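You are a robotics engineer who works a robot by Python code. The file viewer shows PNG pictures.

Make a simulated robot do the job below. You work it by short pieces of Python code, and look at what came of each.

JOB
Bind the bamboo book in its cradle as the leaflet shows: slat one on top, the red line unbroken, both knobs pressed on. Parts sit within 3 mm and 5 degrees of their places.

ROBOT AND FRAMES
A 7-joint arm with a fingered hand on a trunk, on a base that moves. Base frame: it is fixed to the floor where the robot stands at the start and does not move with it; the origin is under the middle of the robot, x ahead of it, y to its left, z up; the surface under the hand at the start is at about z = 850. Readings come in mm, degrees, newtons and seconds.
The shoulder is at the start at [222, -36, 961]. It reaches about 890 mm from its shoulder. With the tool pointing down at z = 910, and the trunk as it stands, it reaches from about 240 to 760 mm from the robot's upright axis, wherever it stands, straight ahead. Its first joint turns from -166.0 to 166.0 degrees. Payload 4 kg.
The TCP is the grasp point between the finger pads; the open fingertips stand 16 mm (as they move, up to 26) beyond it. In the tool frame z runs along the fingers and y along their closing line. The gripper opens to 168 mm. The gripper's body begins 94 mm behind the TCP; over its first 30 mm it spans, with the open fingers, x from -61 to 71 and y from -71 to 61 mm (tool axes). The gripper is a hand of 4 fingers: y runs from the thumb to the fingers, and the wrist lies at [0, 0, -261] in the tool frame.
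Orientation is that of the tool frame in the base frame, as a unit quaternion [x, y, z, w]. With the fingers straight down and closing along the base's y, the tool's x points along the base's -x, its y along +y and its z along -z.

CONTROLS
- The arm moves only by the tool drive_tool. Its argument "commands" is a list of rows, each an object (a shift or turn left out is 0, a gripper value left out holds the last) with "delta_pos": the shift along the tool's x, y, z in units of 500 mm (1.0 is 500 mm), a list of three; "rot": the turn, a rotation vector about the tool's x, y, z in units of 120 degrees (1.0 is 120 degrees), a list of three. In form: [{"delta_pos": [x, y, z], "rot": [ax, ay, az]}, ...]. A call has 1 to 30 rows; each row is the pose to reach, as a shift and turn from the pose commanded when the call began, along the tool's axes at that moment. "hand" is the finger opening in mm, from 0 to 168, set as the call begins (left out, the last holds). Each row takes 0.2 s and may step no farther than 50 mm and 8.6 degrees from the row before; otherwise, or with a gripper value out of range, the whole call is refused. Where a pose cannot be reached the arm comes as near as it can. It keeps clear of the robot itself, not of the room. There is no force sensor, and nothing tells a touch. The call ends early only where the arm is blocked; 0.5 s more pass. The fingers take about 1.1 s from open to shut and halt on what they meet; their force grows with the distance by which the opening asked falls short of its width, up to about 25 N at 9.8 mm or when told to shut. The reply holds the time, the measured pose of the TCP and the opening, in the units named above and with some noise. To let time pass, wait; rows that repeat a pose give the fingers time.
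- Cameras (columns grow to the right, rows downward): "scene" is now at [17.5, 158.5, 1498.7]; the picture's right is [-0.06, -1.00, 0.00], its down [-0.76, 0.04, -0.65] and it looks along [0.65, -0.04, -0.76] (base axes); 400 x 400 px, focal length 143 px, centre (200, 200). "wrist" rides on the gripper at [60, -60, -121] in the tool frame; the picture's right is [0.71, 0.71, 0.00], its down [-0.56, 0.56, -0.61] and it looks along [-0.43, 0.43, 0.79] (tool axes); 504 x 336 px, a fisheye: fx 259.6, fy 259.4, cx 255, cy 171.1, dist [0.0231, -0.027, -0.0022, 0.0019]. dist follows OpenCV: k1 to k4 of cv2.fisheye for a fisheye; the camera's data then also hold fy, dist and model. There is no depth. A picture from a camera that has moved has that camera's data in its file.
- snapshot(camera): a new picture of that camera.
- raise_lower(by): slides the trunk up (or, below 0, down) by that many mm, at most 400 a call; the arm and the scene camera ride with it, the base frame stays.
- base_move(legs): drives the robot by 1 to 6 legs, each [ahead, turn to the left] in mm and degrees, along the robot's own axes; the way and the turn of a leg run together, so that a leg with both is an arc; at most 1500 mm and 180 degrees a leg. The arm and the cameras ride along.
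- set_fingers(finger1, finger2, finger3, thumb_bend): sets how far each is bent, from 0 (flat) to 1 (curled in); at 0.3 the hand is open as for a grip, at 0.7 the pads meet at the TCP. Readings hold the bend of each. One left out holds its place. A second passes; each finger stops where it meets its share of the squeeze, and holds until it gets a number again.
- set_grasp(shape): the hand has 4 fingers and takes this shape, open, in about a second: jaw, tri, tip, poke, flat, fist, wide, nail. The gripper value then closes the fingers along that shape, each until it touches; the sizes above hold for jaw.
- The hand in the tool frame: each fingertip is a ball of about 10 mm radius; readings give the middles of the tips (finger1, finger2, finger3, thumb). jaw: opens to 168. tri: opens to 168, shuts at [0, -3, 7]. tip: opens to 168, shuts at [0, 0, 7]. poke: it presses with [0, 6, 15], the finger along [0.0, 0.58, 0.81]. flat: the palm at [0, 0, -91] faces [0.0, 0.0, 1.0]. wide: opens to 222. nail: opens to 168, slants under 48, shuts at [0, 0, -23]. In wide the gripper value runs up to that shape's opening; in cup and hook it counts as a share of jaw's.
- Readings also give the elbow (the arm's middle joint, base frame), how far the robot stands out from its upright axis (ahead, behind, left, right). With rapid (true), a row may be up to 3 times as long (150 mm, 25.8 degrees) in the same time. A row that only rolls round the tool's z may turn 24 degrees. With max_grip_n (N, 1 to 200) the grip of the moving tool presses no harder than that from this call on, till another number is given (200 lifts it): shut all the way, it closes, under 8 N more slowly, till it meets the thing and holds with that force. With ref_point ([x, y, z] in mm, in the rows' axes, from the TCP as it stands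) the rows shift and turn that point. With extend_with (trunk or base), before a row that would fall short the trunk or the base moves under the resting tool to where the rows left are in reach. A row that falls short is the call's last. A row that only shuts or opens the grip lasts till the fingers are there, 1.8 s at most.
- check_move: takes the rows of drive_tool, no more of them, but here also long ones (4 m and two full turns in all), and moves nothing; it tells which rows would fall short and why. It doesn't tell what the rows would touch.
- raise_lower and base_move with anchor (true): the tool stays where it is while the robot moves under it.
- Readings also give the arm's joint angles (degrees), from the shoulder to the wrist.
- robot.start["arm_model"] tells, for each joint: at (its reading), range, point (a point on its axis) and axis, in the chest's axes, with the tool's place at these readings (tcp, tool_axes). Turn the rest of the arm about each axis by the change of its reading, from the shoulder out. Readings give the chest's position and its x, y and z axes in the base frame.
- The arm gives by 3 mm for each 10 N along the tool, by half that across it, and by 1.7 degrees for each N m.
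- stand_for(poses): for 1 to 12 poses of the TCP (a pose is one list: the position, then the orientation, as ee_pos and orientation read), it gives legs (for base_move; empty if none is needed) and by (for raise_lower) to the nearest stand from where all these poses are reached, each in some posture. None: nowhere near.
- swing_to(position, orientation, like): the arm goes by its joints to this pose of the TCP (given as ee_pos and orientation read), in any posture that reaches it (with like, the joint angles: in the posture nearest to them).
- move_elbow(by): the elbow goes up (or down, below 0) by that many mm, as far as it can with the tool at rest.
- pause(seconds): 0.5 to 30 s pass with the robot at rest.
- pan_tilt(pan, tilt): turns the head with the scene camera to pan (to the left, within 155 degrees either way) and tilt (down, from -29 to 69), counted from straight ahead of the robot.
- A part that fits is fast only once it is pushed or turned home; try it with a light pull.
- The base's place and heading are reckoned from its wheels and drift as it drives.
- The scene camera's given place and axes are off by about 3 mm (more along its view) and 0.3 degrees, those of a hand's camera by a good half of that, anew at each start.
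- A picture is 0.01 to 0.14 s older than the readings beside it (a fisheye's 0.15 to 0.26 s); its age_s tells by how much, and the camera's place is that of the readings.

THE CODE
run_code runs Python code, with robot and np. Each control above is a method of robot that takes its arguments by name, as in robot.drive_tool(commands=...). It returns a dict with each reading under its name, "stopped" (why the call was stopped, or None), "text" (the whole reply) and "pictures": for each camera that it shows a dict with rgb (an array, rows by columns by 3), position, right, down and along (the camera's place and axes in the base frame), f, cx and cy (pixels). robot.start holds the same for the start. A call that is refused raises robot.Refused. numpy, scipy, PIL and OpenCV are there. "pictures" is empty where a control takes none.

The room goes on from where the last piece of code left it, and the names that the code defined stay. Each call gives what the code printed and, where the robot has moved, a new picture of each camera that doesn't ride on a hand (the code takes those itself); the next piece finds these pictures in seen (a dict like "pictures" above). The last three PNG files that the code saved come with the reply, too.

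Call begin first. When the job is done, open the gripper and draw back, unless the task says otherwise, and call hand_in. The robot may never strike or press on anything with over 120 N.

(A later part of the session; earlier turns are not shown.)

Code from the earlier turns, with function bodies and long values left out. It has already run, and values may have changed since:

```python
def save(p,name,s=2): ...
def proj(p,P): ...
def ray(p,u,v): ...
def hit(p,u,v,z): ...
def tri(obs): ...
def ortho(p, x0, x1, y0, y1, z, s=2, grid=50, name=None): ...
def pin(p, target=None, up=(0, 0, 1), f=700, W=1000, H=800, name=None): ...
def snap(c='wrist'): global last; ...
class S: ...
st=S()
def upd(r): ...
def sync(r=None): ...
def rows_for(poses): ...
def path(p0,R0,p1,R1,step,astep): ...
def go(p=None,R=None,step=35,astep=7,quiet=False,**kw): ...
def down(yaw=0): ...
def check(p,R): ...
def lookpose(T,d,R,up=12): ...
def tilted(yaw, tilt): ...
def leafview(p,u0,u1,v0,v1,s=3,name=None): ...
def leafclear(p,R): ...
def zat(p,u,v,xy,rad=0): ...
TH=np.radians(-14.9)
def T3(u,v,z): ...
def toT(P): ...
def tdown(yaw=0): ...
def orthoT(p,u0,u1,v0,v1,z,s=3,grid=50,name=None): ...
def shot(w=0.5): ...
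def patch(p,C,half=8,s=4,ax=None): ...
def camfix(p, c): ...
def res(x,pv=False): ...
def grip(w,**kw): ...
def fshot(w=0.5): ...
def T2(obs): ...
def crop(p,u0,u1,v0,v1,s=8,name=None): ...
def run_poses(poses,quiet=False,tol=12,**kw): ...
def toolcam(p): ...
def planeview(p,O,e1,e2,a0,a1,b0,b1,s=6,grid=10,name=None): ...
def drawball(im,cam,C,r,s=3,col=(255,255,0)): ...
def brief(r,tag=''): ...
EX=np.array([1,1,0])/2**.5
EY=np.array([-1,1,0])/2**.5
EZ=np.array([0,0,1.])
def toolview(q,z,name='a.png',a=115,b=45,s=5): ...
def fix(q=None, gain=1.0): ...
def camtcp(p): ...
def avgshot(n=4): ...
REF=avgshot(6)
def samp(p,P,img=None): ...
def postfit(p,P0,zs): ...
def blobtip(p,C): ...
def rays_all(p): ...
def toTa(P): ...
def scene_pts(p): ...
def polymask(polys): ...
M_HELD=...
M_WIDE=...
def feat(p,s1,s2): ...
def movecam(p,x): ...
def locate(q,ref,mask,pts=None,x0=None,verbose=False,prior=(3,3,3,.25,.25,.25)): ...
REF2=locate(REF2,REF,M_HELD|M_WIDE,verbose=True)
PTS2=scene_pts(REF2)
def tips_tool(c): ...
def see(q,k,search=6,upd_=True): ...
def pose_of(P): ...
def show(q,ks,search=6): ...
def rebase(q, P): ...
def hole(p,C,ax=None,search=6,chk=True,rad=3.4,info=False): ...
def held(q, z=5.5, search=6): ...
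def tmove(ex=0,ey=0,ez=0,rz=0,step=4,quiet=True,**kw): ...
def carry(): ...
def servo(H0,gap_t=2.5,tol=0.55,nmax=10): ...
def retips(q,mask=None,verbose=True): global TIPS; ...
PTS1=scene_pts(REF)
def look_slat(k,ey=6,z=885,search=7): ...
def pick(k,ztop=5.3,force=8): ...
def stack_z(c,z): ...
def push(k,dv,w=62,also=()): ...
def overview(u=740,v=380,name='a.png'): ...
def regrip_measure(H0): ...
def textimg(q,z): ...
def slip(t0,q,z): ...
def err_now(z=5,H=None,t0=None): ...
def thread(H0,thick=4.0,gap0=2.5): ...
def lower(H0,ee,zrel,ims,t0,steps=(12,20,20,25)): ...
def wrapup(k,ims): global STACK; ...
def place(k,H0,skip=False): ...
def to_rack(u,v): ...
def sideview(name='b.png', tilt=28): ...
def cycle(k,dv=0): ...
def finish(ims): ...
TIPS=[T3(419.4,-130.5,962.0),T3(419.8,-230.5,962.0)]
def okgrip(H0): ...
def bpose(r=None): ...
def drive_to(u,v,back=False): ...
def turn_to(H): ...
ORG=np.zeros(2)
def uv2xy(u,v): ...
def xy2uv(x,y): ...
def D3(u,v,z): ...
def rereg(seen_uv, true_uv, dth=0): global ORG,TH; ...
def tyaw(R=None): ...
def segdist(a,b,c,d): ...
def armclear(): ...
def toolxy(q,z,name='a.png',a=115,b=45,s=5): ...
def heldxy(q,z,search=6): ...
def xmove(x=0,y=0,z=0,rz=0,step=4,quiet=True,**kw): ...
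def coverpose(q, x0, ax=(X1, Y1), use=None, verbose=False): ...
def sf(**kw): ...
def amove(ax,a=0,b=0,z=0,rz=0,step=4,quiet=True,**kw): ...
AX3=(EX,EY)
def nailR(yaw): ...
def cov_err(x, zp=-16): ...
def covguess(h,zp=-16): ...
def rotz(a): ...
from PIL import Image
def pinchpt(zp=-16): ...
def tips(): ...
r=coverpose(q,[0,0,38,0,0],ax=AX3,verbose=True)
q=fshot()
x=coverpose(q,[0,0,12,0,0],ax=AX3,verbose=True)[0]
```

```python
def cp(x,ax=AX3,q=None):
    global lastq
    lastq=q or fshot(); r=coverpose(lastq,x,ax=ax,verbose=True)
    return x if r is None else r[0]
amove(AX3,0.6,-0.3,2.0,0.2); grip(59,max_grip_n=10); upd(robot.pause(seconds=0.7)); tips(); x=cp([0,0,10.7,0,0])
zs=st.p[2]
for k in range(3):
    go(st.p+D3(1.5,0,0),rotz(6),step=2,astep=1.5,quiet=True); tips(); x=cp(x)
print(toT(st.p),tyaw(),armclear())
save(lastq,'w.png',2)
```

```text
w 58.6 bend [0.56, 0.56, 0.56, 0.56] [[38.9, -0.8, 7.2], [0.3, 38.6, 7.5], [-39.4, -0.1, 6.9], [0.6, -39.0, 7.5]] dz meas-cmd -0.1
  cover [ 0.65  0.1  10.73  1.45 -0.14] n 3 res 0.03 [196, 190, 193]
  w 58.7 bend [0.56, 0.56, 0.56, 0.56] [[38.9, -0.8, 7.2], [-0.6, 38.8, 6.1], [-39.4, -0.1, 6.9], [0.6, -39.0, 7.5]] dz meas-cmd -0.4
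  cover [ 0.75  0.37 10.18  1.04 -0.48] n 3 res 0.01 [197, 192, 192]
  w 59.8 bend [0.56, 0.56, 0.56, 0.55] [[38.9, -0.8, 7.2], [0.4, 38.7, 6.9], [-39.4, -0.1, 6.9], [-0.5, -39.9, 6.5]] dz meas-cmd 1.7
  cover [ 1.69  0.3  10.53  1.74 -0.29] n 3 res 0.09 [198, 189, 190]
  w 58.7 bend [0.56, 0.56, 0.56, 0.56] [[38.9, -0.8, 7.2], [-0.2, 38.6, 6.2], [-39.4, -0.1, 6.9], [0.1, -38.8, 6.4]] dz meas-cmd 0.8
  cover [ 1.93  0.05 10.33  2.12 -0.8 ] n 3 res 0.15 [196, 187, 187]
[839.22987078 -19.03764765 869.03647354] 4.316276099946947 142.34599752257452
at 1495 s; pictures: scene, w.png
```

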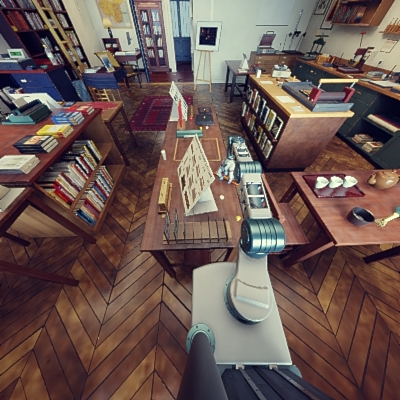

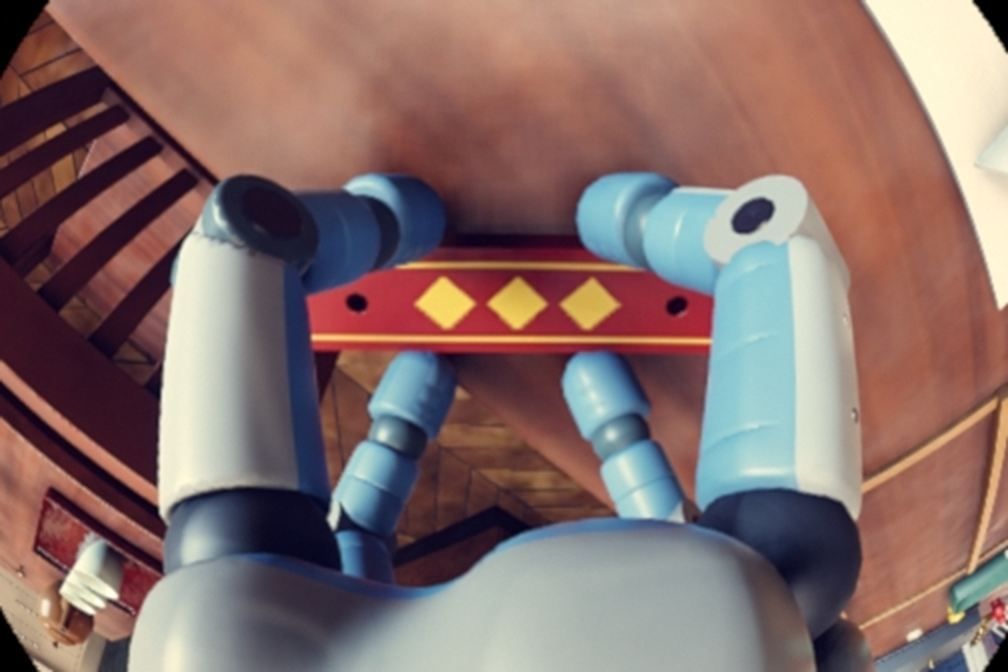

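```python
for k in range(7):
    a=min(6,45-tyaw())
    go(st.p+D3(3.6,0,0),rotz(a),step=2,astep=1.5,quiet=True); x=cp(x)
    C=toT(st.p+st.R.apply(EX*x[0]+EY*x[1]+EZ*x[2])); print('   centre',C,'yaw',round(tyaw(),1),'clear',round(armclear()))
    if abs(x[1])>3 or abs(x[4])>4: break
tips()
save(lastq,'w.png',2)
```

```text
cover [ 2.56  0.01  9.84  2.9  -1.14] n 3 res 0.23 [196, 183, 184]
   centre [840.73564611 -17.57038525 859.19794829] yaw 10.3 clear 145
  cover [ 2.95 -0.28  9.55  1.35 -0.82] n 3 res 0.10 [193, 190, 186]
   centre [843.70566337 -17.86694905 859.48477017] yaw 16.3 clear 143
  cover [ 3.79 -0.55  8.53 -1.8   1.27] n 3 res 0.16 [185, 185, 193]
   centre [846.3177466  -18.07888542 860.50223691] yaw 22.3 clear 148
  cover [ 5.16 -0.99  8.82 -3.6   2.5 ] n 3 res 0.24 [177, 182, 198]
   centre [848.40525132 -18.50836686 860.21839944] yaw 28.3 clear 149
  cover [ 7.04 -0.2  10.08 -2.51  2.  ] n 3 res 0.20 [187, 191, 197]
   centre [850.27648391 -17.92497568 858.95303738] yaw 34.3 clear 154
  cover [ 8.67  0.96 11.61  0.44  0.23] n 3 res 0.04 [195, 197, 196]
   centre [852.26365759 -17.37411659 857.4302689 ] yaw 40.3 clear 154
  cover [ 9.98  1.32 12.16  1.26 -0.27] n 3 res 0.04 [195, 200, 192]
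   centre [854.45204119 -17.71327958 856.87715399] yaw 45.0 clear 158
  w 58.9 bend [0.56, 0.56, 0.56, 0.56] [[38.9, -0.8, 7.2], [0.0, 38.4, 6.1], [-39.4, -0.1, 6.9], [0.1, -38.8, 6.4]] dz meas-cmd 1.0
at 1507 s; pictures: scene, w.png
```

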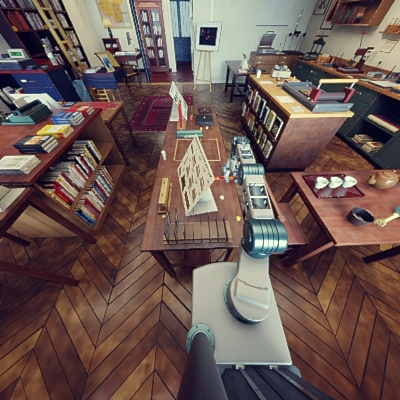

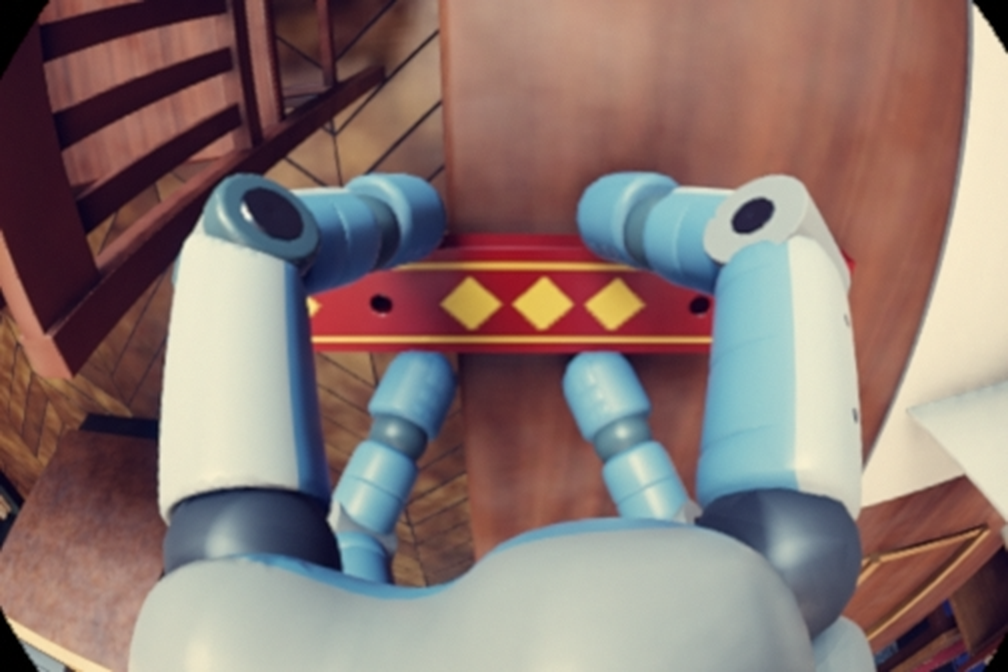

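```python
amove(AX3,0,0.5,1.2); grip(53,max_grip_n=3); tips(); x=cp(x)
for k in range(2):
    go(st.p+D3(5,0,0),step=1.5,quiet=True); x=cp(x); tips()
    C=toT(st.p+st.R.apply(EX*x[0]+EY*x[1]+EZ*x[2])); print('   centre',C)
toolview(lastq,x[2]+7.5,a=115,b=70)
```

```text
w 57.6 bend [0.57, 0.57, 0.57, 0.56] [[37.5, 0.1, 6.5], [0.1, 38.0, 6.2], [-36.3, 0.1, 6.5], [-0.8, -36.8, 5.6]] dz meas-cmd 1.3
  cover [ 9.89  1.3  11.46  0.6   0.43] n 3 res 0.06 [193, 198, 192]
  cover [10.24  1.59 12.    1.57 -0.16] n 3 res 0.04 [197, 201, 191]
  w 57.2 bend [0.57, 0.57, 0.57, 0.56] [[37.5, 0.1, 6.5], [0.1, 38.0, 6.2], [-36.3, 0.1, 6.5], [-0.8, -36.8, 5.6]] dz meas-cmd 1.6
   centre [859.18523817 -16.94753498 855.83833636]
  cover [10.31  1.63 12.1   1.9  -0.39] n 3 res 0.06 [196, 201, 192]
  w 57.2 bend [0.57, 0.57, 0.57, 0.56] [[37.5, 0.1, 6.5], [0.4, 37.0, 6.5], [-36.3, 0.1, 6.5], [-0.8, -36.8, 5.6]] dz meas-cmd 1.8
   centre [864.122464   -16.90322572 855.73505196]
at 1512 s; pictures: scene, a.png
```

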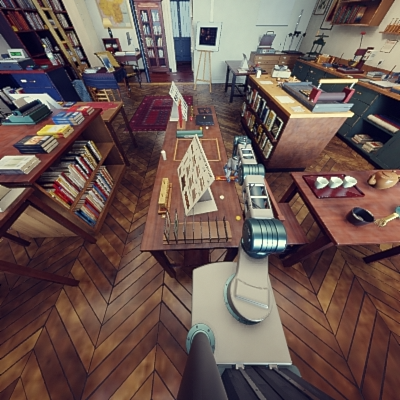

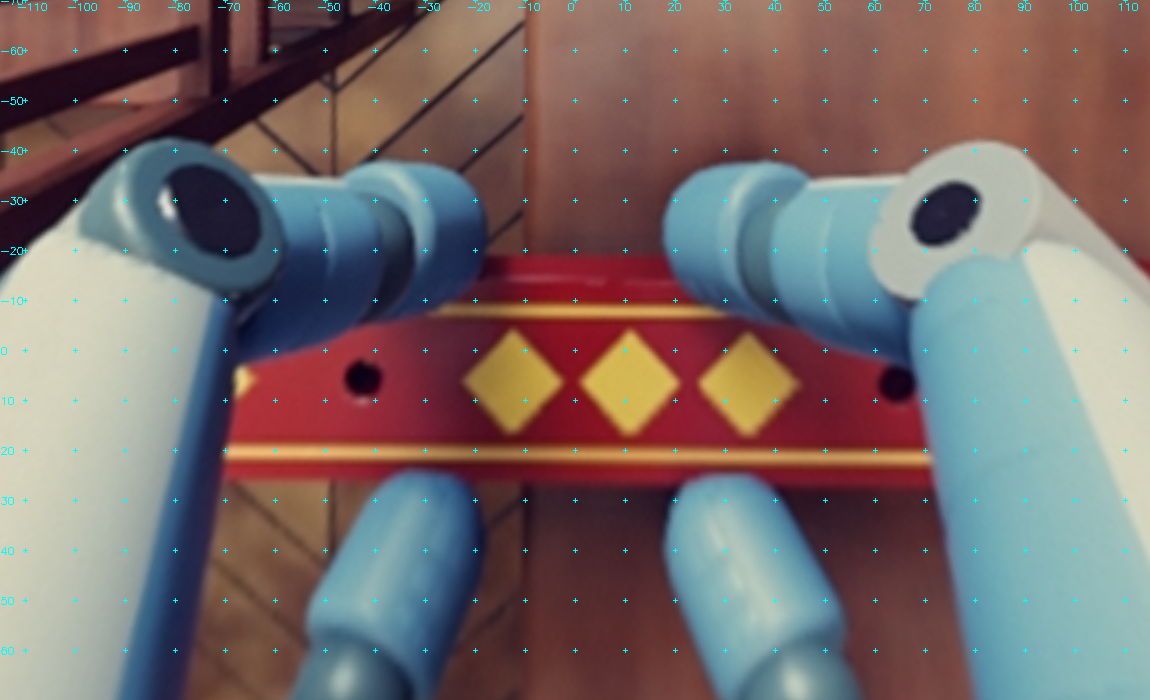

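```python
grip(68,max_grip_n=10); upd(robot.pause(seconds=0.6)); tips()
x=cp(x)
amove(AX3,0,1.0,-6,step=3); amove(AX3,-50,0,0,step=8)
x=cp(x+[50,-1,6,0,0]); tips()
toolview(lastq,x[2],a=115,b=70)
print(toT(st.p))
```

```text
w 68.2 bend [0.54, 0.54, 0.54, 0.54] [[42.8, 0.1, 7.6], [-0.1, 44.5, 6.4], [-42.6, -0.2, 6.7], [-0.2, -43.6, 6.1]] dz meas-cmd 0.2
  cover [10.86  1.14 10.48  1.78 -0.52] n 3 res 0.01 [206, 200, 191]
!! t 1517.2 uvz [918.1 -20.2 874.2] err [-6.4 -2.7  0.4] rot err [-0.1  0.1 -0.1] w 68.4 chest z 1105.7 stop None
t: 1517.2
ee_pos: [940.4, -263.5, 874.2]
orientation: [-0.249, 0.968, -0.001, -0.001]
width: 68.4
shape: jaw
bend: [0.54, 0.54, 0.54, 0.54]
fingertips: [[42.8, 0.1, 7.6], [-0.1, 44.5, 6.4], [-42.6, -0.2, 6.7], [-0.2, -43.6, 6.1]]
joint angles: [12.2, -5.1, 80.5, 12.6, 1.3, 87.0, -56.0]
elbow: [813.7, -519.6, 1114.2]
out of reach, approached as far as the arm can: row 7 (row 7: the arm can't take that pose from this posture; short by 7.0 mm and 0.0 degrees)
joints allow a turn about the tool's z of: [230.0, -120.0]
trunk travel left (down, up): [-590.0, 0.0]
robot x, y, heading: [599.1, -956.5, 71.6]
stands out: [841.0, 258.0, 267.0, 267.0]
chest position: [593.3, -959.0, 1105.7]
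chest axes: [[0.32, 0.9474, -0.0001], [-0.9474, 0.32, -0.0002], [-0.0002, 0.0001, 1.0]]
head pan, tilt: [0.0, 52.0]
Traceback (most recent call last):
  File "code122", line 3, in <module>
    amove(AX3,0,1.0,-6,step=3); amove(AX3,-50,0,0,step=8)
                                ~~~~~^^^^^^^^^^^^^^^^^^^^
  File "code103", line 3, in amove
    return go(st.p+st.R.apply(ax[0]*a+ax[1]*b+EZ*z),st.R*Rot.from_euler('z',rz,degrees=True),step=step,quiet=quiet,**kw)
  File "code3", line 42, in go
    return run_poses(path(st.p,st.R,p,R,step,astep),quiet=quiet,**kw)
  File "code27", line 13, in run_poses
    brief(r,'!!'); print(r['text']); sync(); raise RuntimeError('move stopped')
                                             ^^^^^^^^^^^^^^^^^^^^^^^^^^^^^^^^^^
RuntimeError: move stopped
at 1517 s; pictures: scene
```

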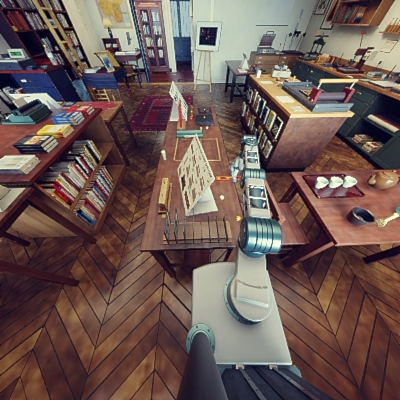

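```python
q=fshot(); x=cp([54,-2,17,0,0],q=q)
go(T3(874,-17.5,874),tdown(45),step=8,quiet=True); x=cp([10,1,16.5,0,0])
amove(AX3,x[0]-10,x[1],0); x=cp([10,0,x[2],0,0])
amove(AX3,0,0,x[2]-10.8,step=2); x=cp([10,0,10.8,0,0]); tips()
grip(59,max_grip_n=10); upd(robot.pause(seconds=0.7)); tips(); x=cp(x)
for k in range(5):
    go(st.p+D3(0,-11,0),step=2.5,quiet=True); x=cp(x)
    C=toT(st.p+st.R.apply(EX*x[0]+EY*x[1]+EZ*x[2])); print('   centre',C)
    if abs(x[1])>4 or abs(x[4])>4: break
tips(); toolview(lastq,x[2]+8.5,a=115,b=70)
```

```text
cover [55.08  0.71 13.52  1.2  -0.38] n 3 res 0.06 [186, 196, 197]
  cover [10.31 -2.34 17.23  1.31  0.46] n 3 res 0.03 [201, 202, 191]
  cover [10.25 -0.46 16.99  0.74  0.7 ] n 3 res 0.02 [203, 202, 191]
  cover [10.08  0.03 10.4   1.56  0.12] n 3 res 0.01 [196, 197, 194]
  w 68.4 bend [0.54, 0.54, 0.54, 0.54] [[42.8, 0.1, 7.6], [-0.1, 44.5, 6.4], [-42.6, -0.2, 6.7], [-0.2, -43.6, 6.1]] dz meas-cmd -0.4
  w 59.5 bend [0.57, 0.57, 0.57, 0.56] [[37.0, 0.1, 6.1], [0.5, 37.7, 5.9], [-36.8, -0.1, 5.5], [-0.6, -38.6, 6.0]] dz meas-cmd 1.2
  cover [ 9.96  1.05 11.47  1.38 -0.11] n 3 res 0.09 [195, 199, 191]
  cover [10.36  1.3  12.35  1.78 -0.23] n 3 res 0.02 [196, 199, 191]
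   centre [863.32256024 -29.53305192 855.4644085 ]
  cover [10.34  1.33 11.77  1.5  -0.17] n 3 res 0.04 [196, 200, 191]
   centre [863.34172914 -40.50962671 856.03666494]
  cover [10.63  0.91  9.34  0.94 -0.11] n 3 res 0.02 [192, 196, 190]
   centre [863.05870521 -51.92403488 858.46596277]
  cover [10.58  0.99 10.31  0.72  0.33] n 3 res 0.06 [194, 200, 193]
   centre [863.1016956  -62.84463958 857.50343597]
  cover [10.46  1.03 10.63  1.1   0.12] n 3 res 0.02 [194, 198, 191]
   centre [863.22831609 -73.80638943 857.18125079]
  w 60.2 bend [0.56, 0.57, 0.57, 0.55] [[37.7, 0.4, 6.6], [-0.1, 38.4, 6.4], [-37.4, -0.6, 6.3], [0.3, -38.6, 6.3]] dz meas-cmd 0.7
at 1535 s; pictures: scene, a.png
```

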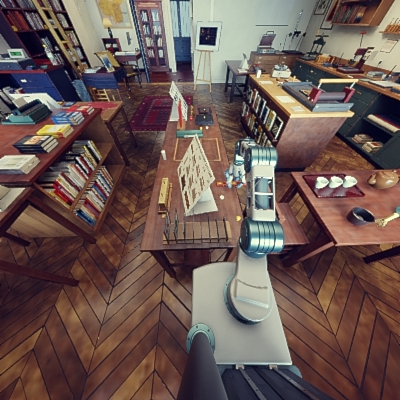

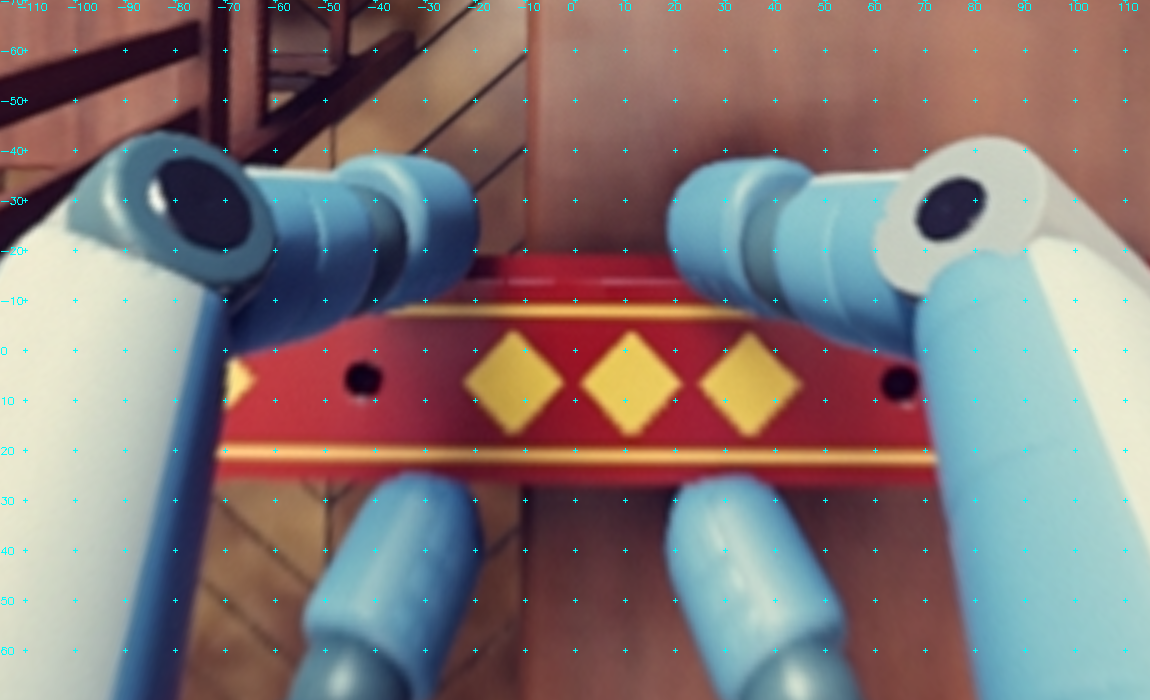

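```python
grip(67,max_grip_n=10); upd(robot.pause(seconds=0.6)); tips()
amove(AX3,0,0.6,-5,step=3); amove(AX3,-49,0,0,step=8)
x=cp([59.5,0,15.5,0,0]); tips()
toolview(lastq,x[2],a=115,b=70)
print(toT(st.p),st.r['joint angles'])
```

```text
w 66.2 bend [0.54, 0.54, 0.54, 0.54] [[43.0, -0.1, 5.6], [0.3, 43.2, 7.0], [-42.5, 0.2, 6.5], [0.3, -43.1, 7.4]] dz meas-cmd -1.2
  cover [60.15 -0.7  13.97  0.41  0.08] n 4 res 0.93 [191, 195, 168, 211]
  w 66.2 bend [0.54, 0.54, 0.54, 0.54] [[43.0, -0.1, 5.6], [0.3, 43.2, 7.0], [-42.5, 0.2, 6.5], [0.3, -43.1, 7.4]] dz meas-cmd 0.1
[922.68596327 -74.23745157 872.81069843] [16.3, -8.9, 53.4, 63.9, 0.1, 62.6, -55.5]
at 1540 s; pictures: scene, a.png
```

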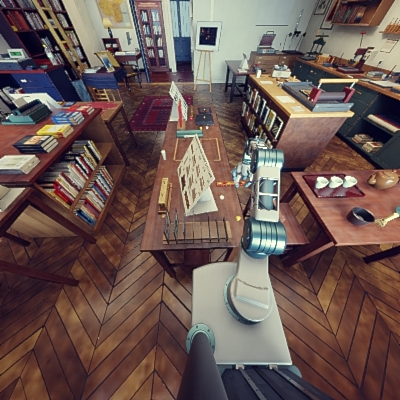

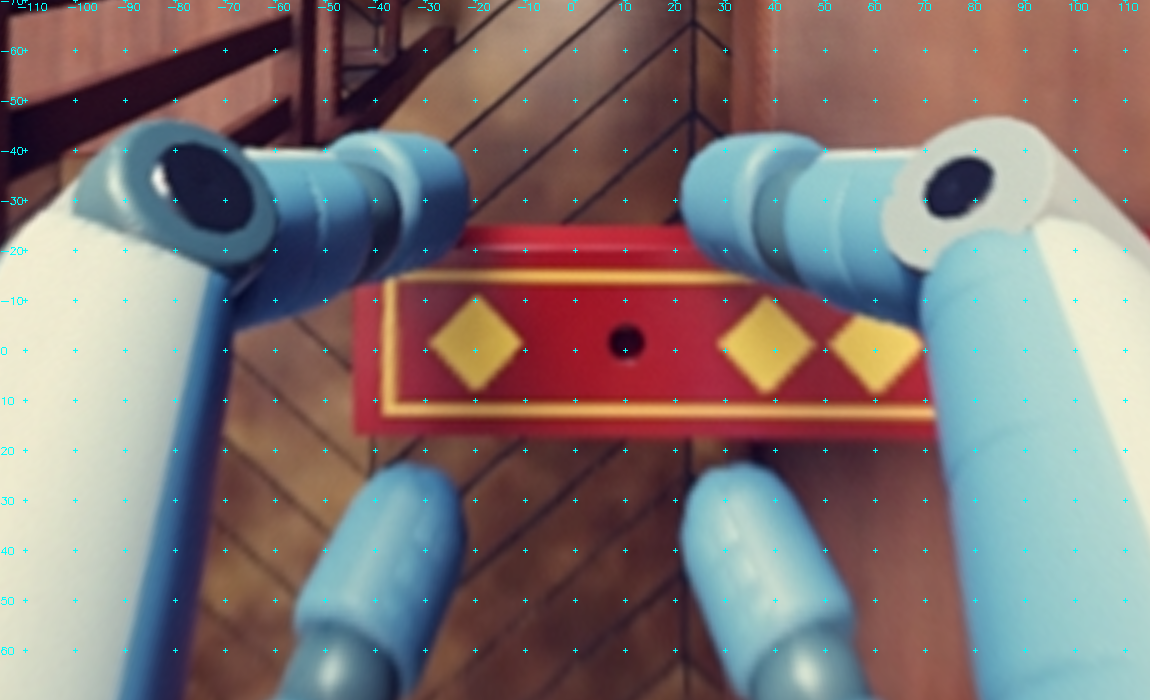

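```python
amove(AX3,-1.0,-1.0,0); grip(63); upd(robot.pause(seconds=0.5)); tips()
for k in range(3):
    amove(AX3,0,0,3.8,step=2); tips()
    lastq=fshot()
x=cp([61,0,3,0,0],q=lastq)
toolview(lastq,3,a=115,b=70)
print(toT(st.p))
```

```text
w 63.0 bend [0.55, 0.55, 0.55, 0.55] [[41.2, 0.0, 7.1], [-0.1, 41.1, 5.5], [-40.1, 0.5, 5.6], [0.3, -40.6, 6.9]] dz meas-cmd -0.4
  w 63.0 bend [0.55, 0.55, 0.55, 0.55] [[41.2, 0.0, 7.1], [-0.1, 41.1, 5.5], [-40.1, 0.5, 5.6], [0.3, -40.6, 6.9]] dz meas-cmd 1.7
  w 63.0 bend [0.55, 0.55, 0.55, 0.55] [[41.2, 0.0, 7.1], [-0.1, 41.1, 5.5], [-40.1, 0.5, 5.6], [0.3, -40.6, 6.9]] dz meas-cmd 0.1
  w 63.1 bend [0.55, 0.55, 0.55, 0.55] [[41.2, 0.0, 7.1], [-0.1, 41.1, 5.5], [-40.1, 0.5, 5.6], [0.3, -40.6, 6.9]] dz meas-cmd -0.5
  cover [59.94  1.15  2.45  0.26  0.46] n 3 res 0.16 [196, 198, 210]
[923.68596327 -75.23745157 861.41069843]
at 1546 s; pictures: scene, a.png
```

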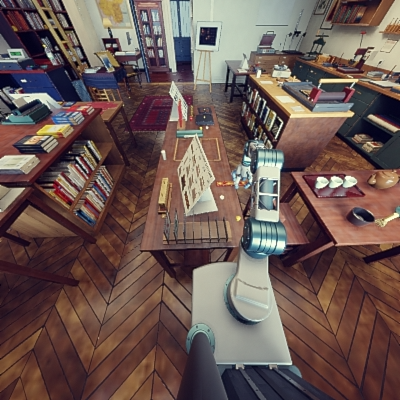

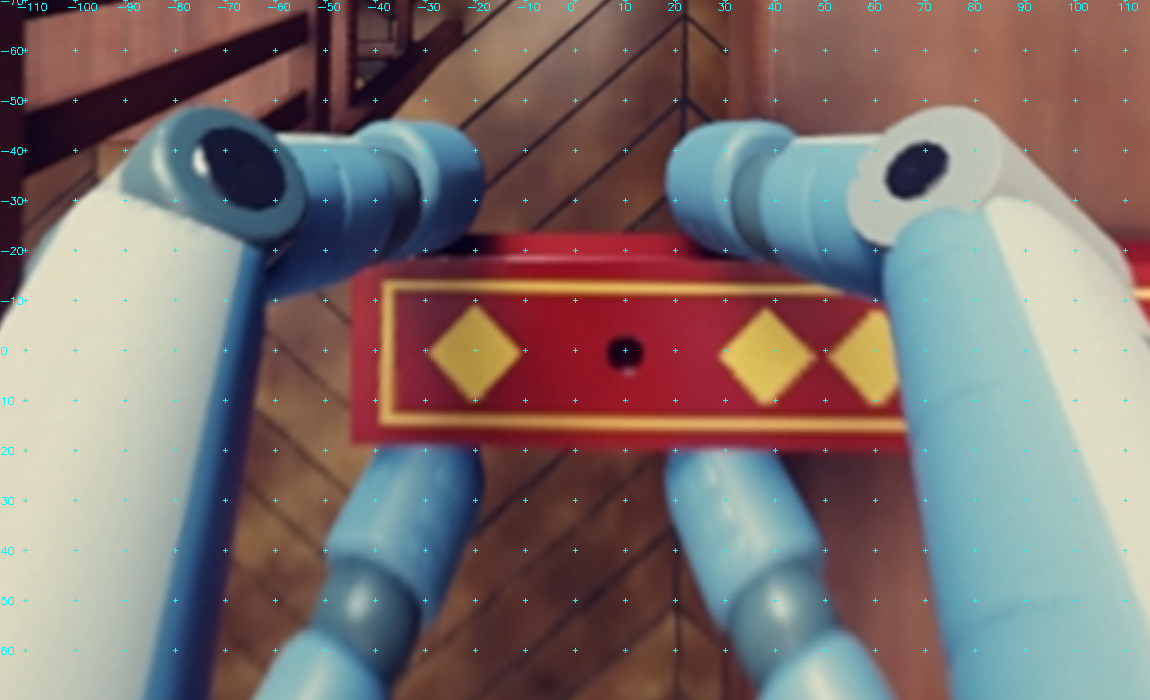

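```python
amove(AX3,-0.5,0.6,1.5,0.2,step=2); tips()
grip(40,max_grip_n=6); upd(robot.pause(seconds=1.0)); tips(); x=cp([60.5,0,1,0,0])
go(st.p+[0,0,4],step=1.5,quiet=True); tips(); x=cp(x)
toolview(lastq,x[2],a=150,b=70,s=4)
```

```text
w 63.1 bend [0.55, 0.55, 0.55, 0.55] [[41.2, 0.0, 7.1], [-0.1, 41.1, 5.5], [-40.1, 0.5, 5.6], [0.3, -40.6, 6.9]] dz meas-cmd 0.4
  w 56.7 bend [0.57, 0.57, 0.57, 0.56] [[36.4, -0.1, 6.9], [0.1, 37.4, 6.0], [-36.5, -0.1, 6.2], [0.3, -36.4, 6.0]] dz meas-cmd 0.8
  cover [ 6.093e+01  4.000e-01  1.130e+00  2.200e-01 -3.000e-02] n 3 res 0.18 [205, 200, 205]
  w 56.3 bend [0.57, 0.57, 0.57, 0.56] [[36.4, -0.1, 6.9], [0.1, 37.4, 6.0], [-36.5, -0.1, 6.2], [0.3, -36.4, 6.0]] dz meas-cmd 1.2
  cover [ 6.098e+01  4.000e-01  1.500e+00 -1.000e-01 -4.000e-02] n 3 res 0.16 [204, 200, 204]
at 1550 s; pictures: scene, a.png
```

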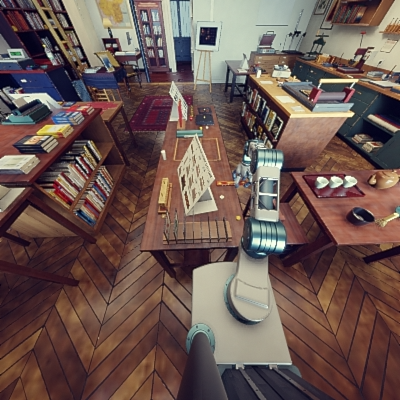

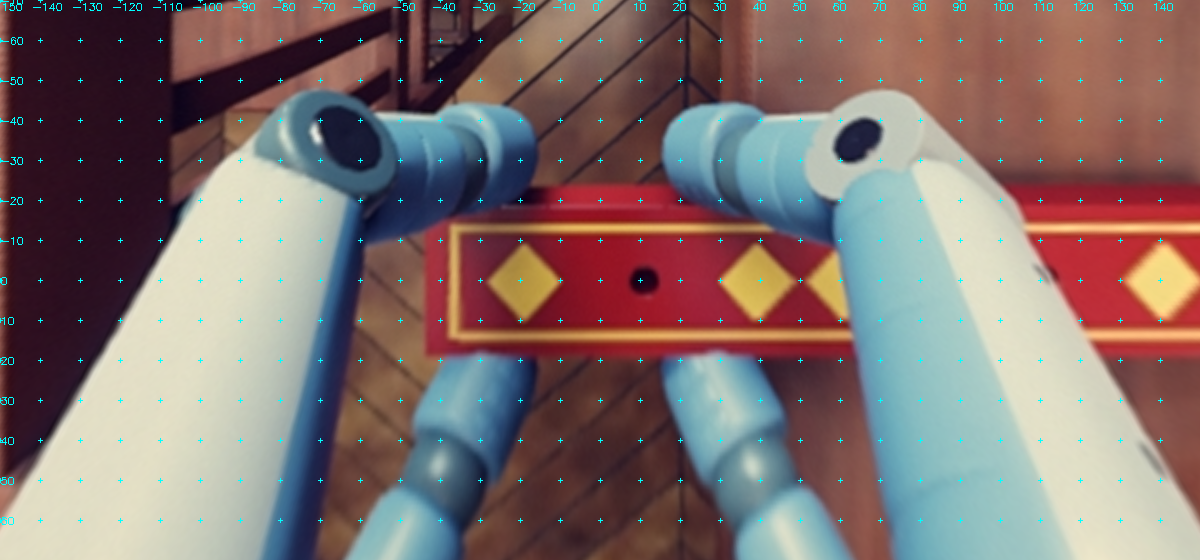

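```python
np.set_printoptions(suppress=True,precision=2)
upd(robot.pause(seconds=6)); tips(); x=cp(x)
go(st.p+[0,0,14],step=3,quiet=True); x=cp(x)
go(st.p+D3(-40,0,0),step=8,quiet=True); x=cp(x); tips()
upd(robot.pause(seconds=6)); x=cp(x); tips()
print(toT(st.p),ORG,np.degrees(TH),TIPS)
```

```text
w 56.8 bend [0.57, 0.57, 0.57, 0.56] [[36.4, -0.1, 6.9], [0.1, 37.4, 6.0], [-36.5, -0.1, 6.2], [0.3, -36.4, 6.0]] dz meas-cmd 1.2
  cover [61.04  0.62  1.17  0.18 -0.03] n 3 res 0.19 [202, 198, 205]
  cover [61.06  0.47  1.45 -0.15 -0.  ] n 3 res 0.17 [205, 199, 202]
  w 56.6 bend [0.57, 0.57, 0.57, 0.56] [[36.4, 0.1, 6.0], [0.1, 37.4, 6.0], [-36.5, -0.1, 6.2], [0.3, -36.4, 6.0]] dz meas-cmd 0.3
  cover [61.07  0.52  1.65 -0.17 -0.01] n 3 res 0.17 [206, 200, 202]
  w 56.6 bend [0.57, 0.57, 0.57, 0.56] [[36.4, 0.1, 6.0], [0.1, 37.4, 6.0], [-36.5, -0.1, 6.2], [0.3, -36.4, 6.0]] dz meas-cmd 0.3
[884.19 -74.64 877.91] [63.49  9.02] -16.0 [array([ 371.74, -233.95,  962.  ]), array([ 346.42, -330.69,  962.  ])]
at 1567 s; pictures: scene
```

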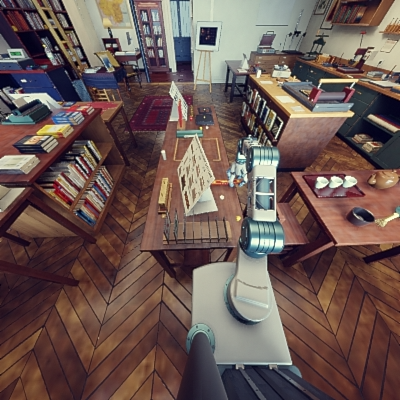

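```python
def checkpath(ws):
    r=robot.check_move(commands=rows_for(ws)); print(r['text'])
W1=[(T3(890,-110,960),tdown(45)),(T3(870,-200,1060),tdown(0)),(T3(830,-290,1170),tdown(-45)),(T3(650,-330,1175),tdown(-45)),(T3(450,-300,1170),tdown(-45)),(T3(420,-240,1050),tdown(-45)),(T3(420,-240,940),tdown(-45))]
checkpath(W1)
```

```text
every row is in reach
fingertips at the last pose, as now bent (base frame): [[383.0, -307.0, 933.0], [433.0, -321.0, 933.0], [419.0, -372.0, 933.0], [369.0, -358.0, 933.0]]
at 1567 s; pictures: scene
```

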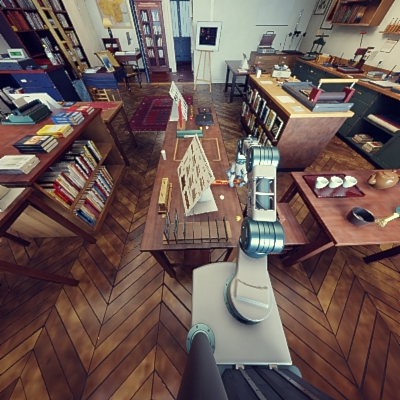

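```python
def elb(): return np.round(toT(st.r['elbow']))
go(T3(888,-90,920),step=8,quiet=True)
for p,R in W1[:3]:
    go(p,R,step=12,astep=4,quiet=True); x=cp(x); print('  ',toT(st.mp),'clear',round(armclear()),'elbow',elb(),st.r['width'])
    if abs(x[2]-1.4)>2 or abs(x[3])>2.5: break
save(lastq,'w.png',2)
```

```text
cover [61.04  0.54  1.24 -0.09  0.01] n 3 res 0.15 [204, 198, 204]
   [ 887.64 -108.97  959.8 ] clear 215 elbow [ 854. -382. 1297.] 56.9
  cover [61.1   0.16  0.78 -0.17  0.22] n 3 res 0.10 [187, 195, 212]
   [ 868.9  -198.92 1060.1 ] clear 183 elbow [ 832. -482. 1358.] 57.0
  cover [61.18  0.28  0.69 -0.16  0.23] n 3 res 0.01 [208, 204, 207]
   [ 828.58 -290.48 1171.4 ] clear 145 elbow [ 790. -572. 1369.] 57.3
at 1578 s; pictures: scene, w.png
```

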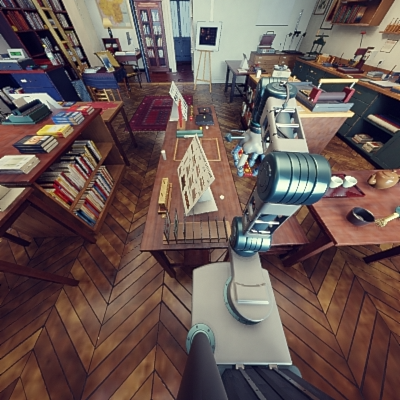

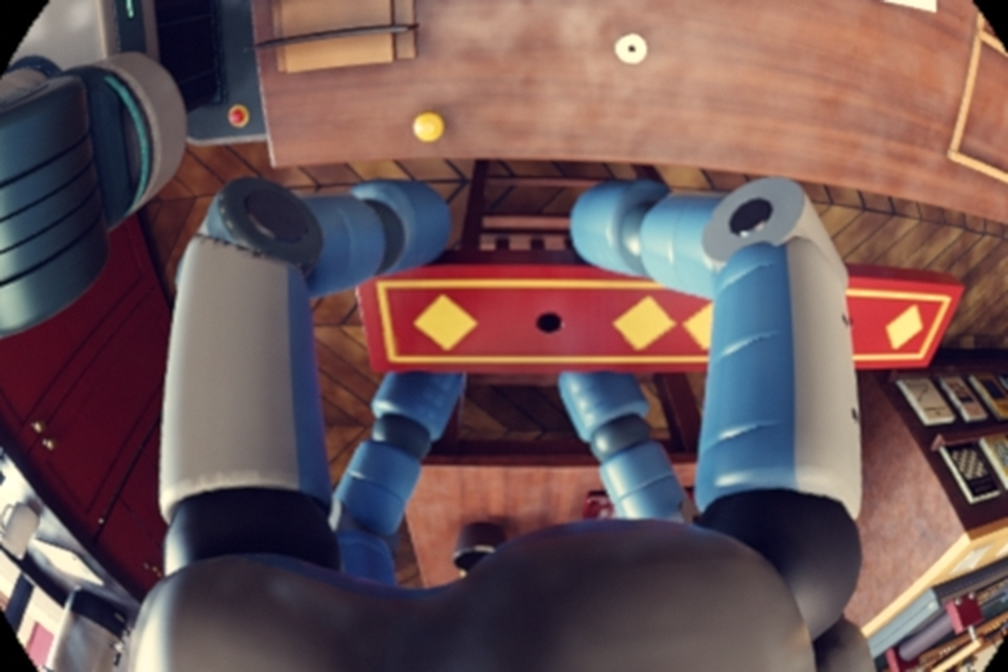

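```python
for p,R in W1[3:6]:
    go(p,R,step=14,astep=4,quiet=True); x=cp(x); print('  ',toT(st.mp),'clear',round(armclear()),'elbow',elb(),st.r['width'])
    if abs(x[2]-1.)>2 or abs(x[3])>2.5: break
q=avgshot(3); fix(q); save(q,'w.png',3)
```

```text
[ 649.24 -330.05 1174.4 ] clear 90 elbow [ 737. -598. 1367.] 56.3
  cover [61.46  0.64  1.66 -0.4   0.13] n 3 res 0.09 [178, 187, 213]
   [ 450.19 -303.07 1167.8 ] clear 253 elbow [ 624. -522. 1356.] 56.4
  cover [61.43  0.56  1.83 -0.6   0.17] n 3 res 0.10 [196, 193, 204]
   [ 420.43 -241.38 1050.3 ] clear 266 elbow [ 596. -471. 1328.] 56.3
at 1590 s; pictures: scene, w.png
```

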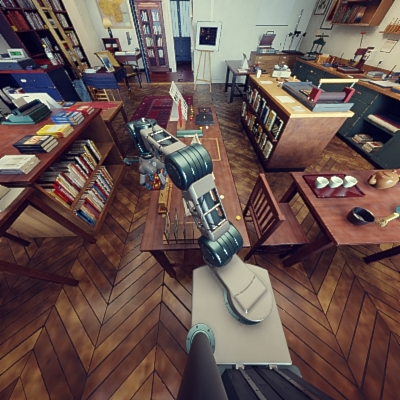

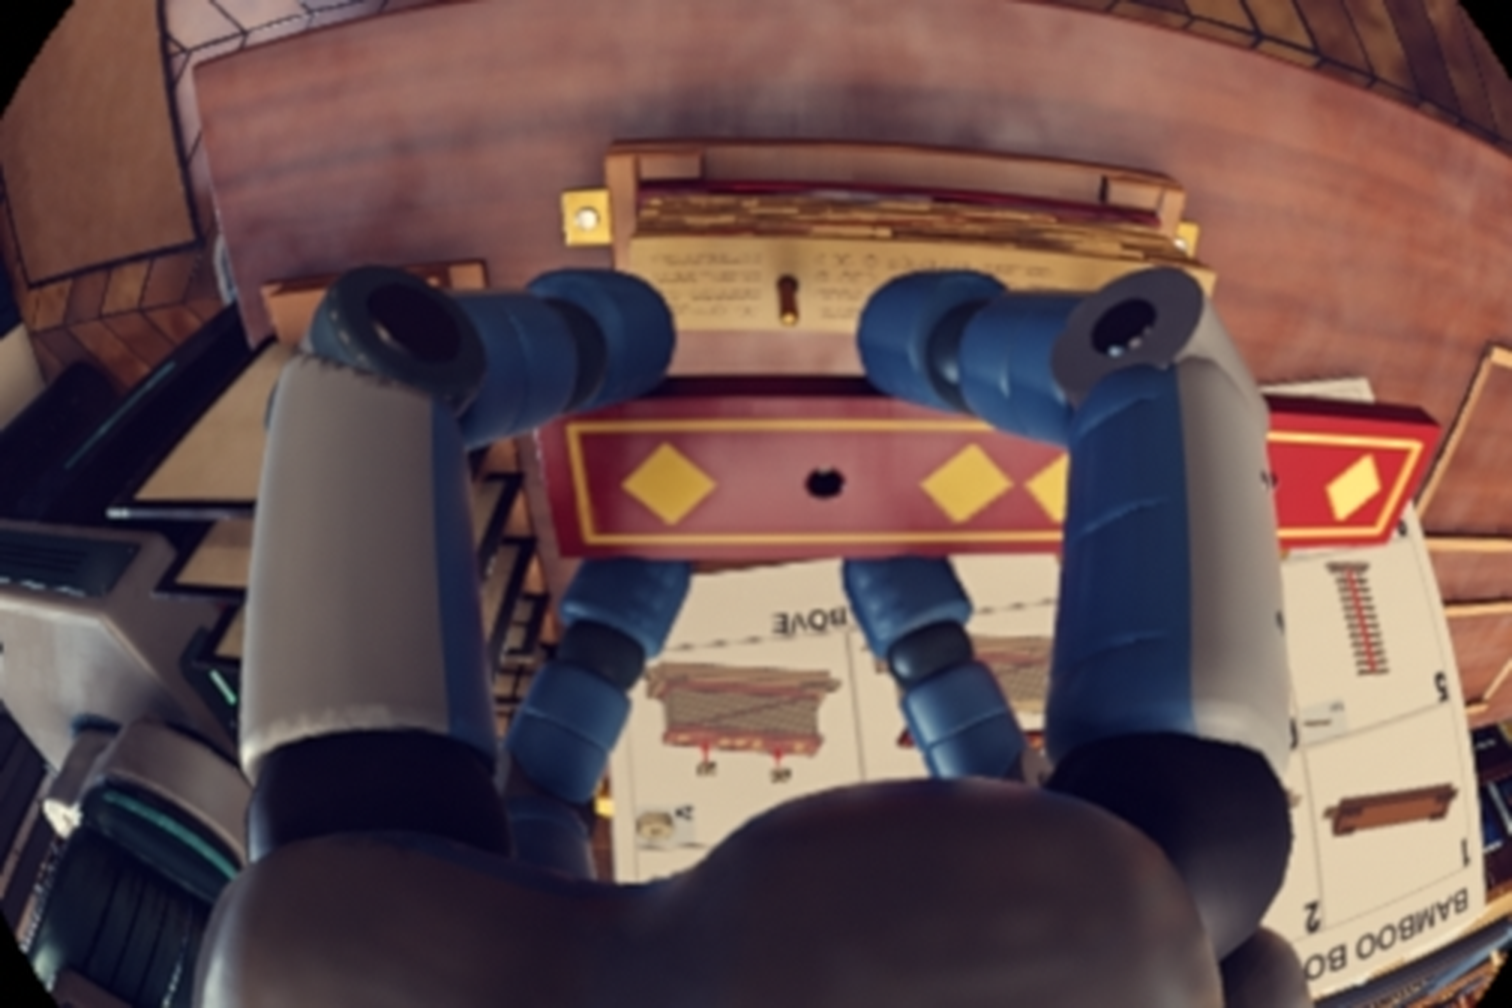

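```python
def old2T(X):
    X=np.asarray(X,float); c,s=np.cos(np.radians(-14.9)),np.sin(np.radians(-14.9))
    return np.stack([c*X[...,0]+s*X[...,1],-s*X[...,0]+c*X[...,1],X[...,2]],-1)
def T2B(T):
    T=np.asarray(T,float); xy=uv2xy(T[...,0],T[...,1]); return np.stack([xy[0],xy[1],T[...,2]],-1)
PT1=(old2T(PTS1[0]),PTS1[1]); PT2=(old2T(PTS2[0]),PTS2[1]); TIPT=old2T(np.array(TIPS)); print(TIPT)
go(T3(448,-181,1030),tdown(-45),step=10,quiet=True)
qa=avgshot(4); x=cp(x,q=qa); save(qa,'w.png',3)
orthoT(qa,370,470,-330,-30,962,s=5,grid=10,name='a.png')
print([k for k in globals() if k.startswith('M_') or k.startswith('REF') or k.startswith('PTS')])
Image.fromarray(np.hstack([REF['rgb'],REF2['rgb'],(M_HELD[...,None]*np.ones(3)*255).astype(np.uint8)])).save('b.png')
```

```text
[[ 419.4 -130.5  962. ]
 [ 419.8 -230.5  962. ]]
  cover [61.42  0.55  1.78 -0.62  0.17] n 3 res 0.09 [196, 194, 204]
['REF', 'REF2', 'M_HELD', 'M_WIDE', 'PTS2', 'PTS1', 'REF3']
at 1592 s; pictures: scene, w.png, a.png, b.png
```

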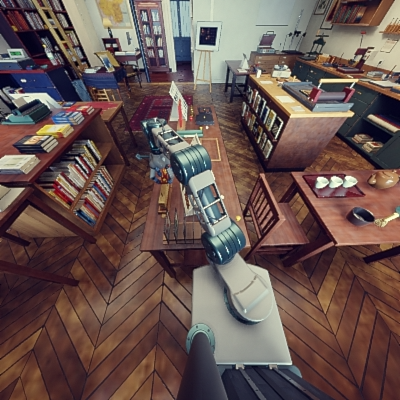

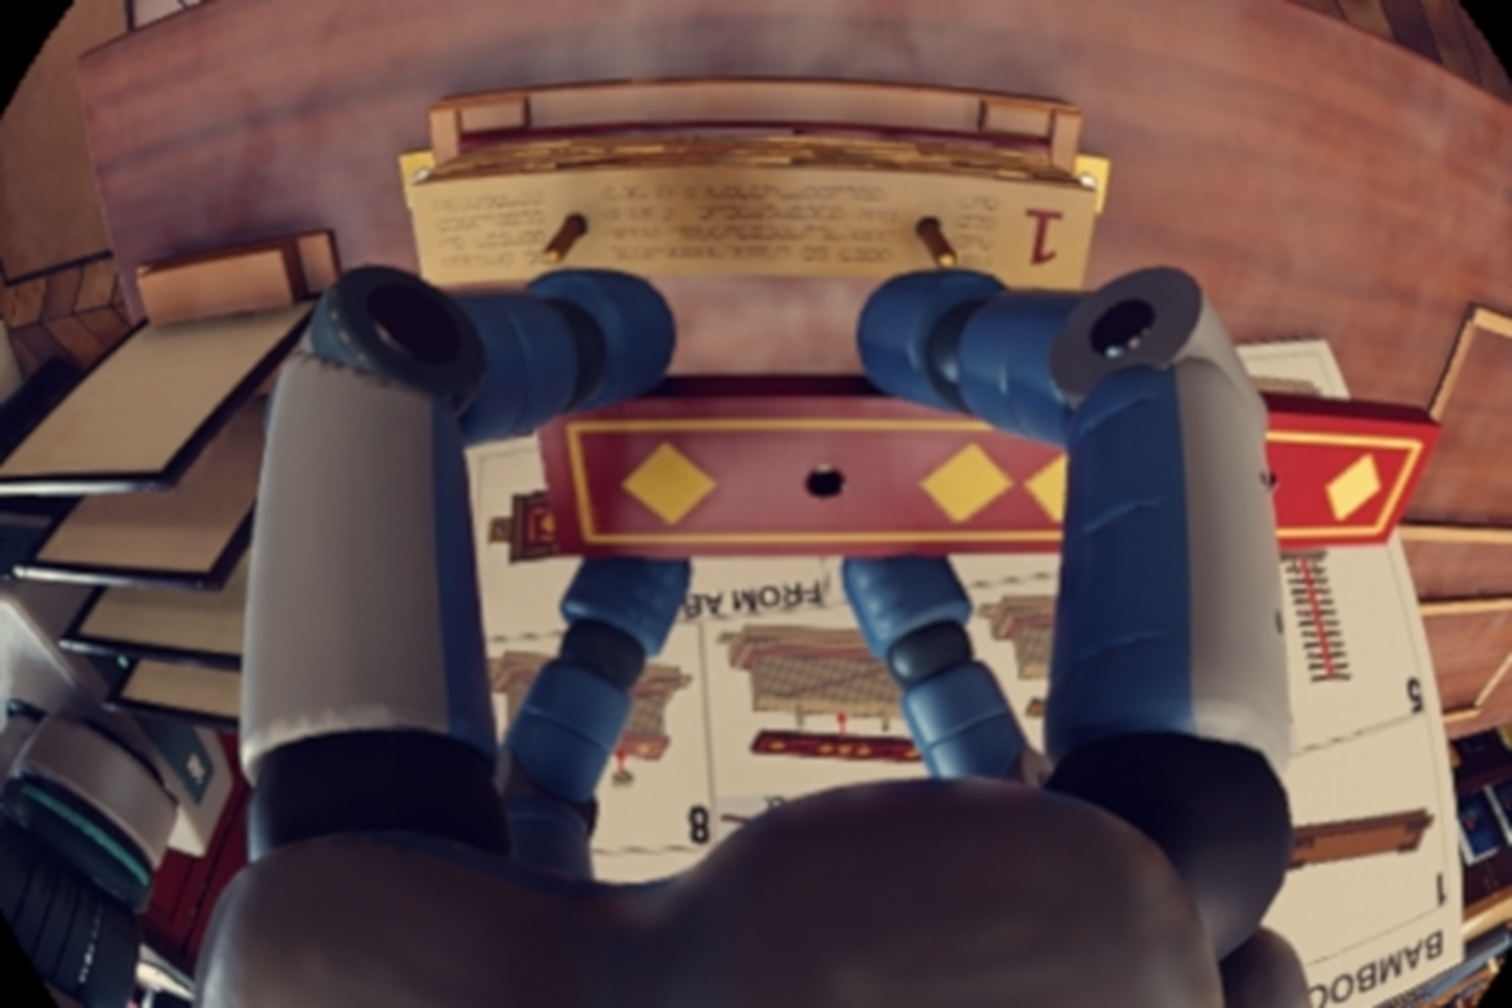

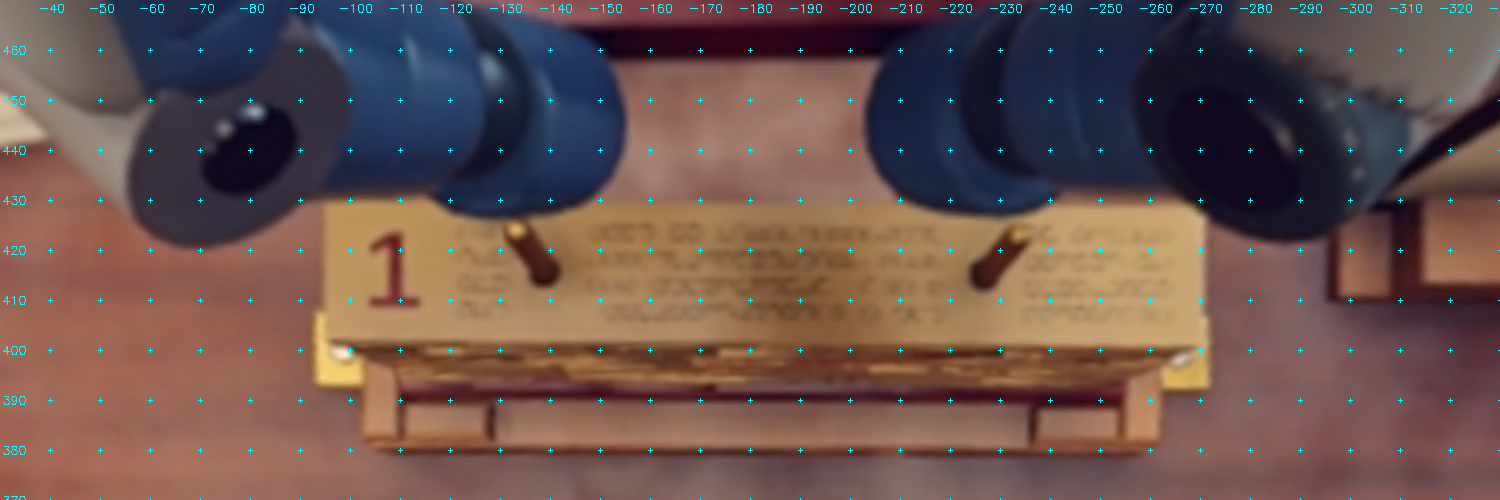

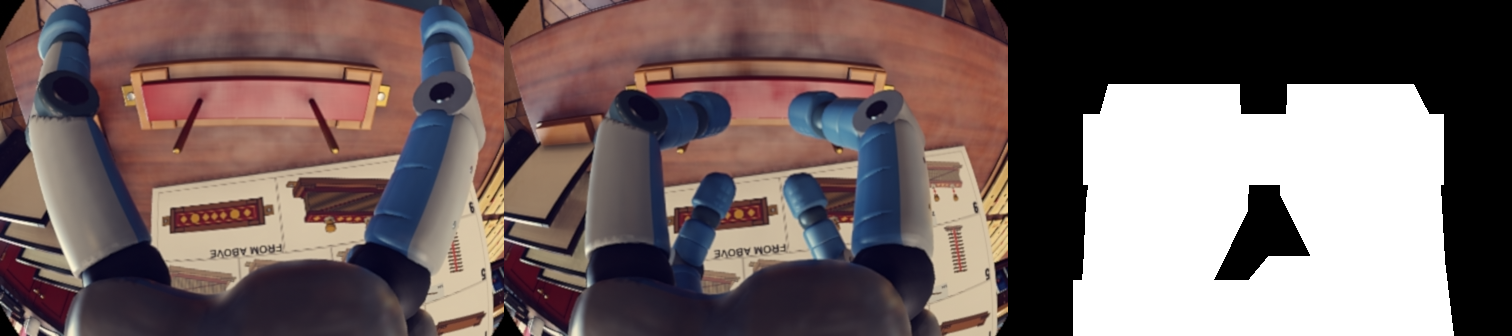

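```python
M_COV=M_HELD.copy(); M_COV[120:192,170:490]=1
t=[blobtip(qa,T3(424,-133.2,962)),blobtip(qa,T3(423.3,-233.7,962))]; tt=np.array([toT(a) for a in t]); print(tt,np.linalg.norm(t[0]-t[1]))
dth=np.degrees(np.arctan2(-(tt[0,0]-tt[1,0]),tt[0,1]-tt[1,1])-np.arctan2(0.4,100)); print(dth)
rereg(tt.mean(0)[:2],(419.6,-180.5),dth)
print([toT(a) for a in t])
c=locate(qa,REF,M_COV,(T2B(PT1[0]),PT1[1]&~M_WIDE.astype(bool)),verbose=True)
t2=[blobtip(c,T2B(a)) for a in TIPT]; print([toT(a) for a in t2],np.linalg.norm(t2[0]-t2[1]))
go(T3(452,-241.8,1005),tdown(-45),step=10,quiet=True)
qb=avgshot(4); x=cp(x,q=qb); save(qb,'w.png',3)
cb=locate(qb,REF,M_COV,(T2B(PT1[0]),PT1[1]&~M_WIDE.astype(bool)),verbose=True)
orthoT(cb,370,470,-330,-30,962,s=5,grid=10,name='a.png')
```

```text
[[ 423.86 -132.57  962.  ]
 [ 423.36 -236.76  962.  ]] 104.18776171756436
-0.5026209978968351
[array([ 419.39, -128.41,  962.  ]), array([ 419.81, -232.59,  962.  ])]
  corr [-2.13 -1.59 -1.65 -0.06 -0.6   0.04] cc 0.655 n 10514 sd [0.24 0.21 0.17 0.04 0.05 0.02]
[array([ 419.25, -130.12,  962.  ]), array([ 420.03, -232.99,  962.  ])] 102.87264124303485
  cover [61.47  0.63  1.94 -0.68  0.14] n 3 res 0.12 [196, 194, 204]
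  corr [-3.71  0.92 -3.4  -0.24 -1.04 -0.34] cc 0.603 n 9213 sd [0.23 0.24 0.23 0.05 0.05 0.02]
at 1595 s; pictures: scene, w.png, a.png
```

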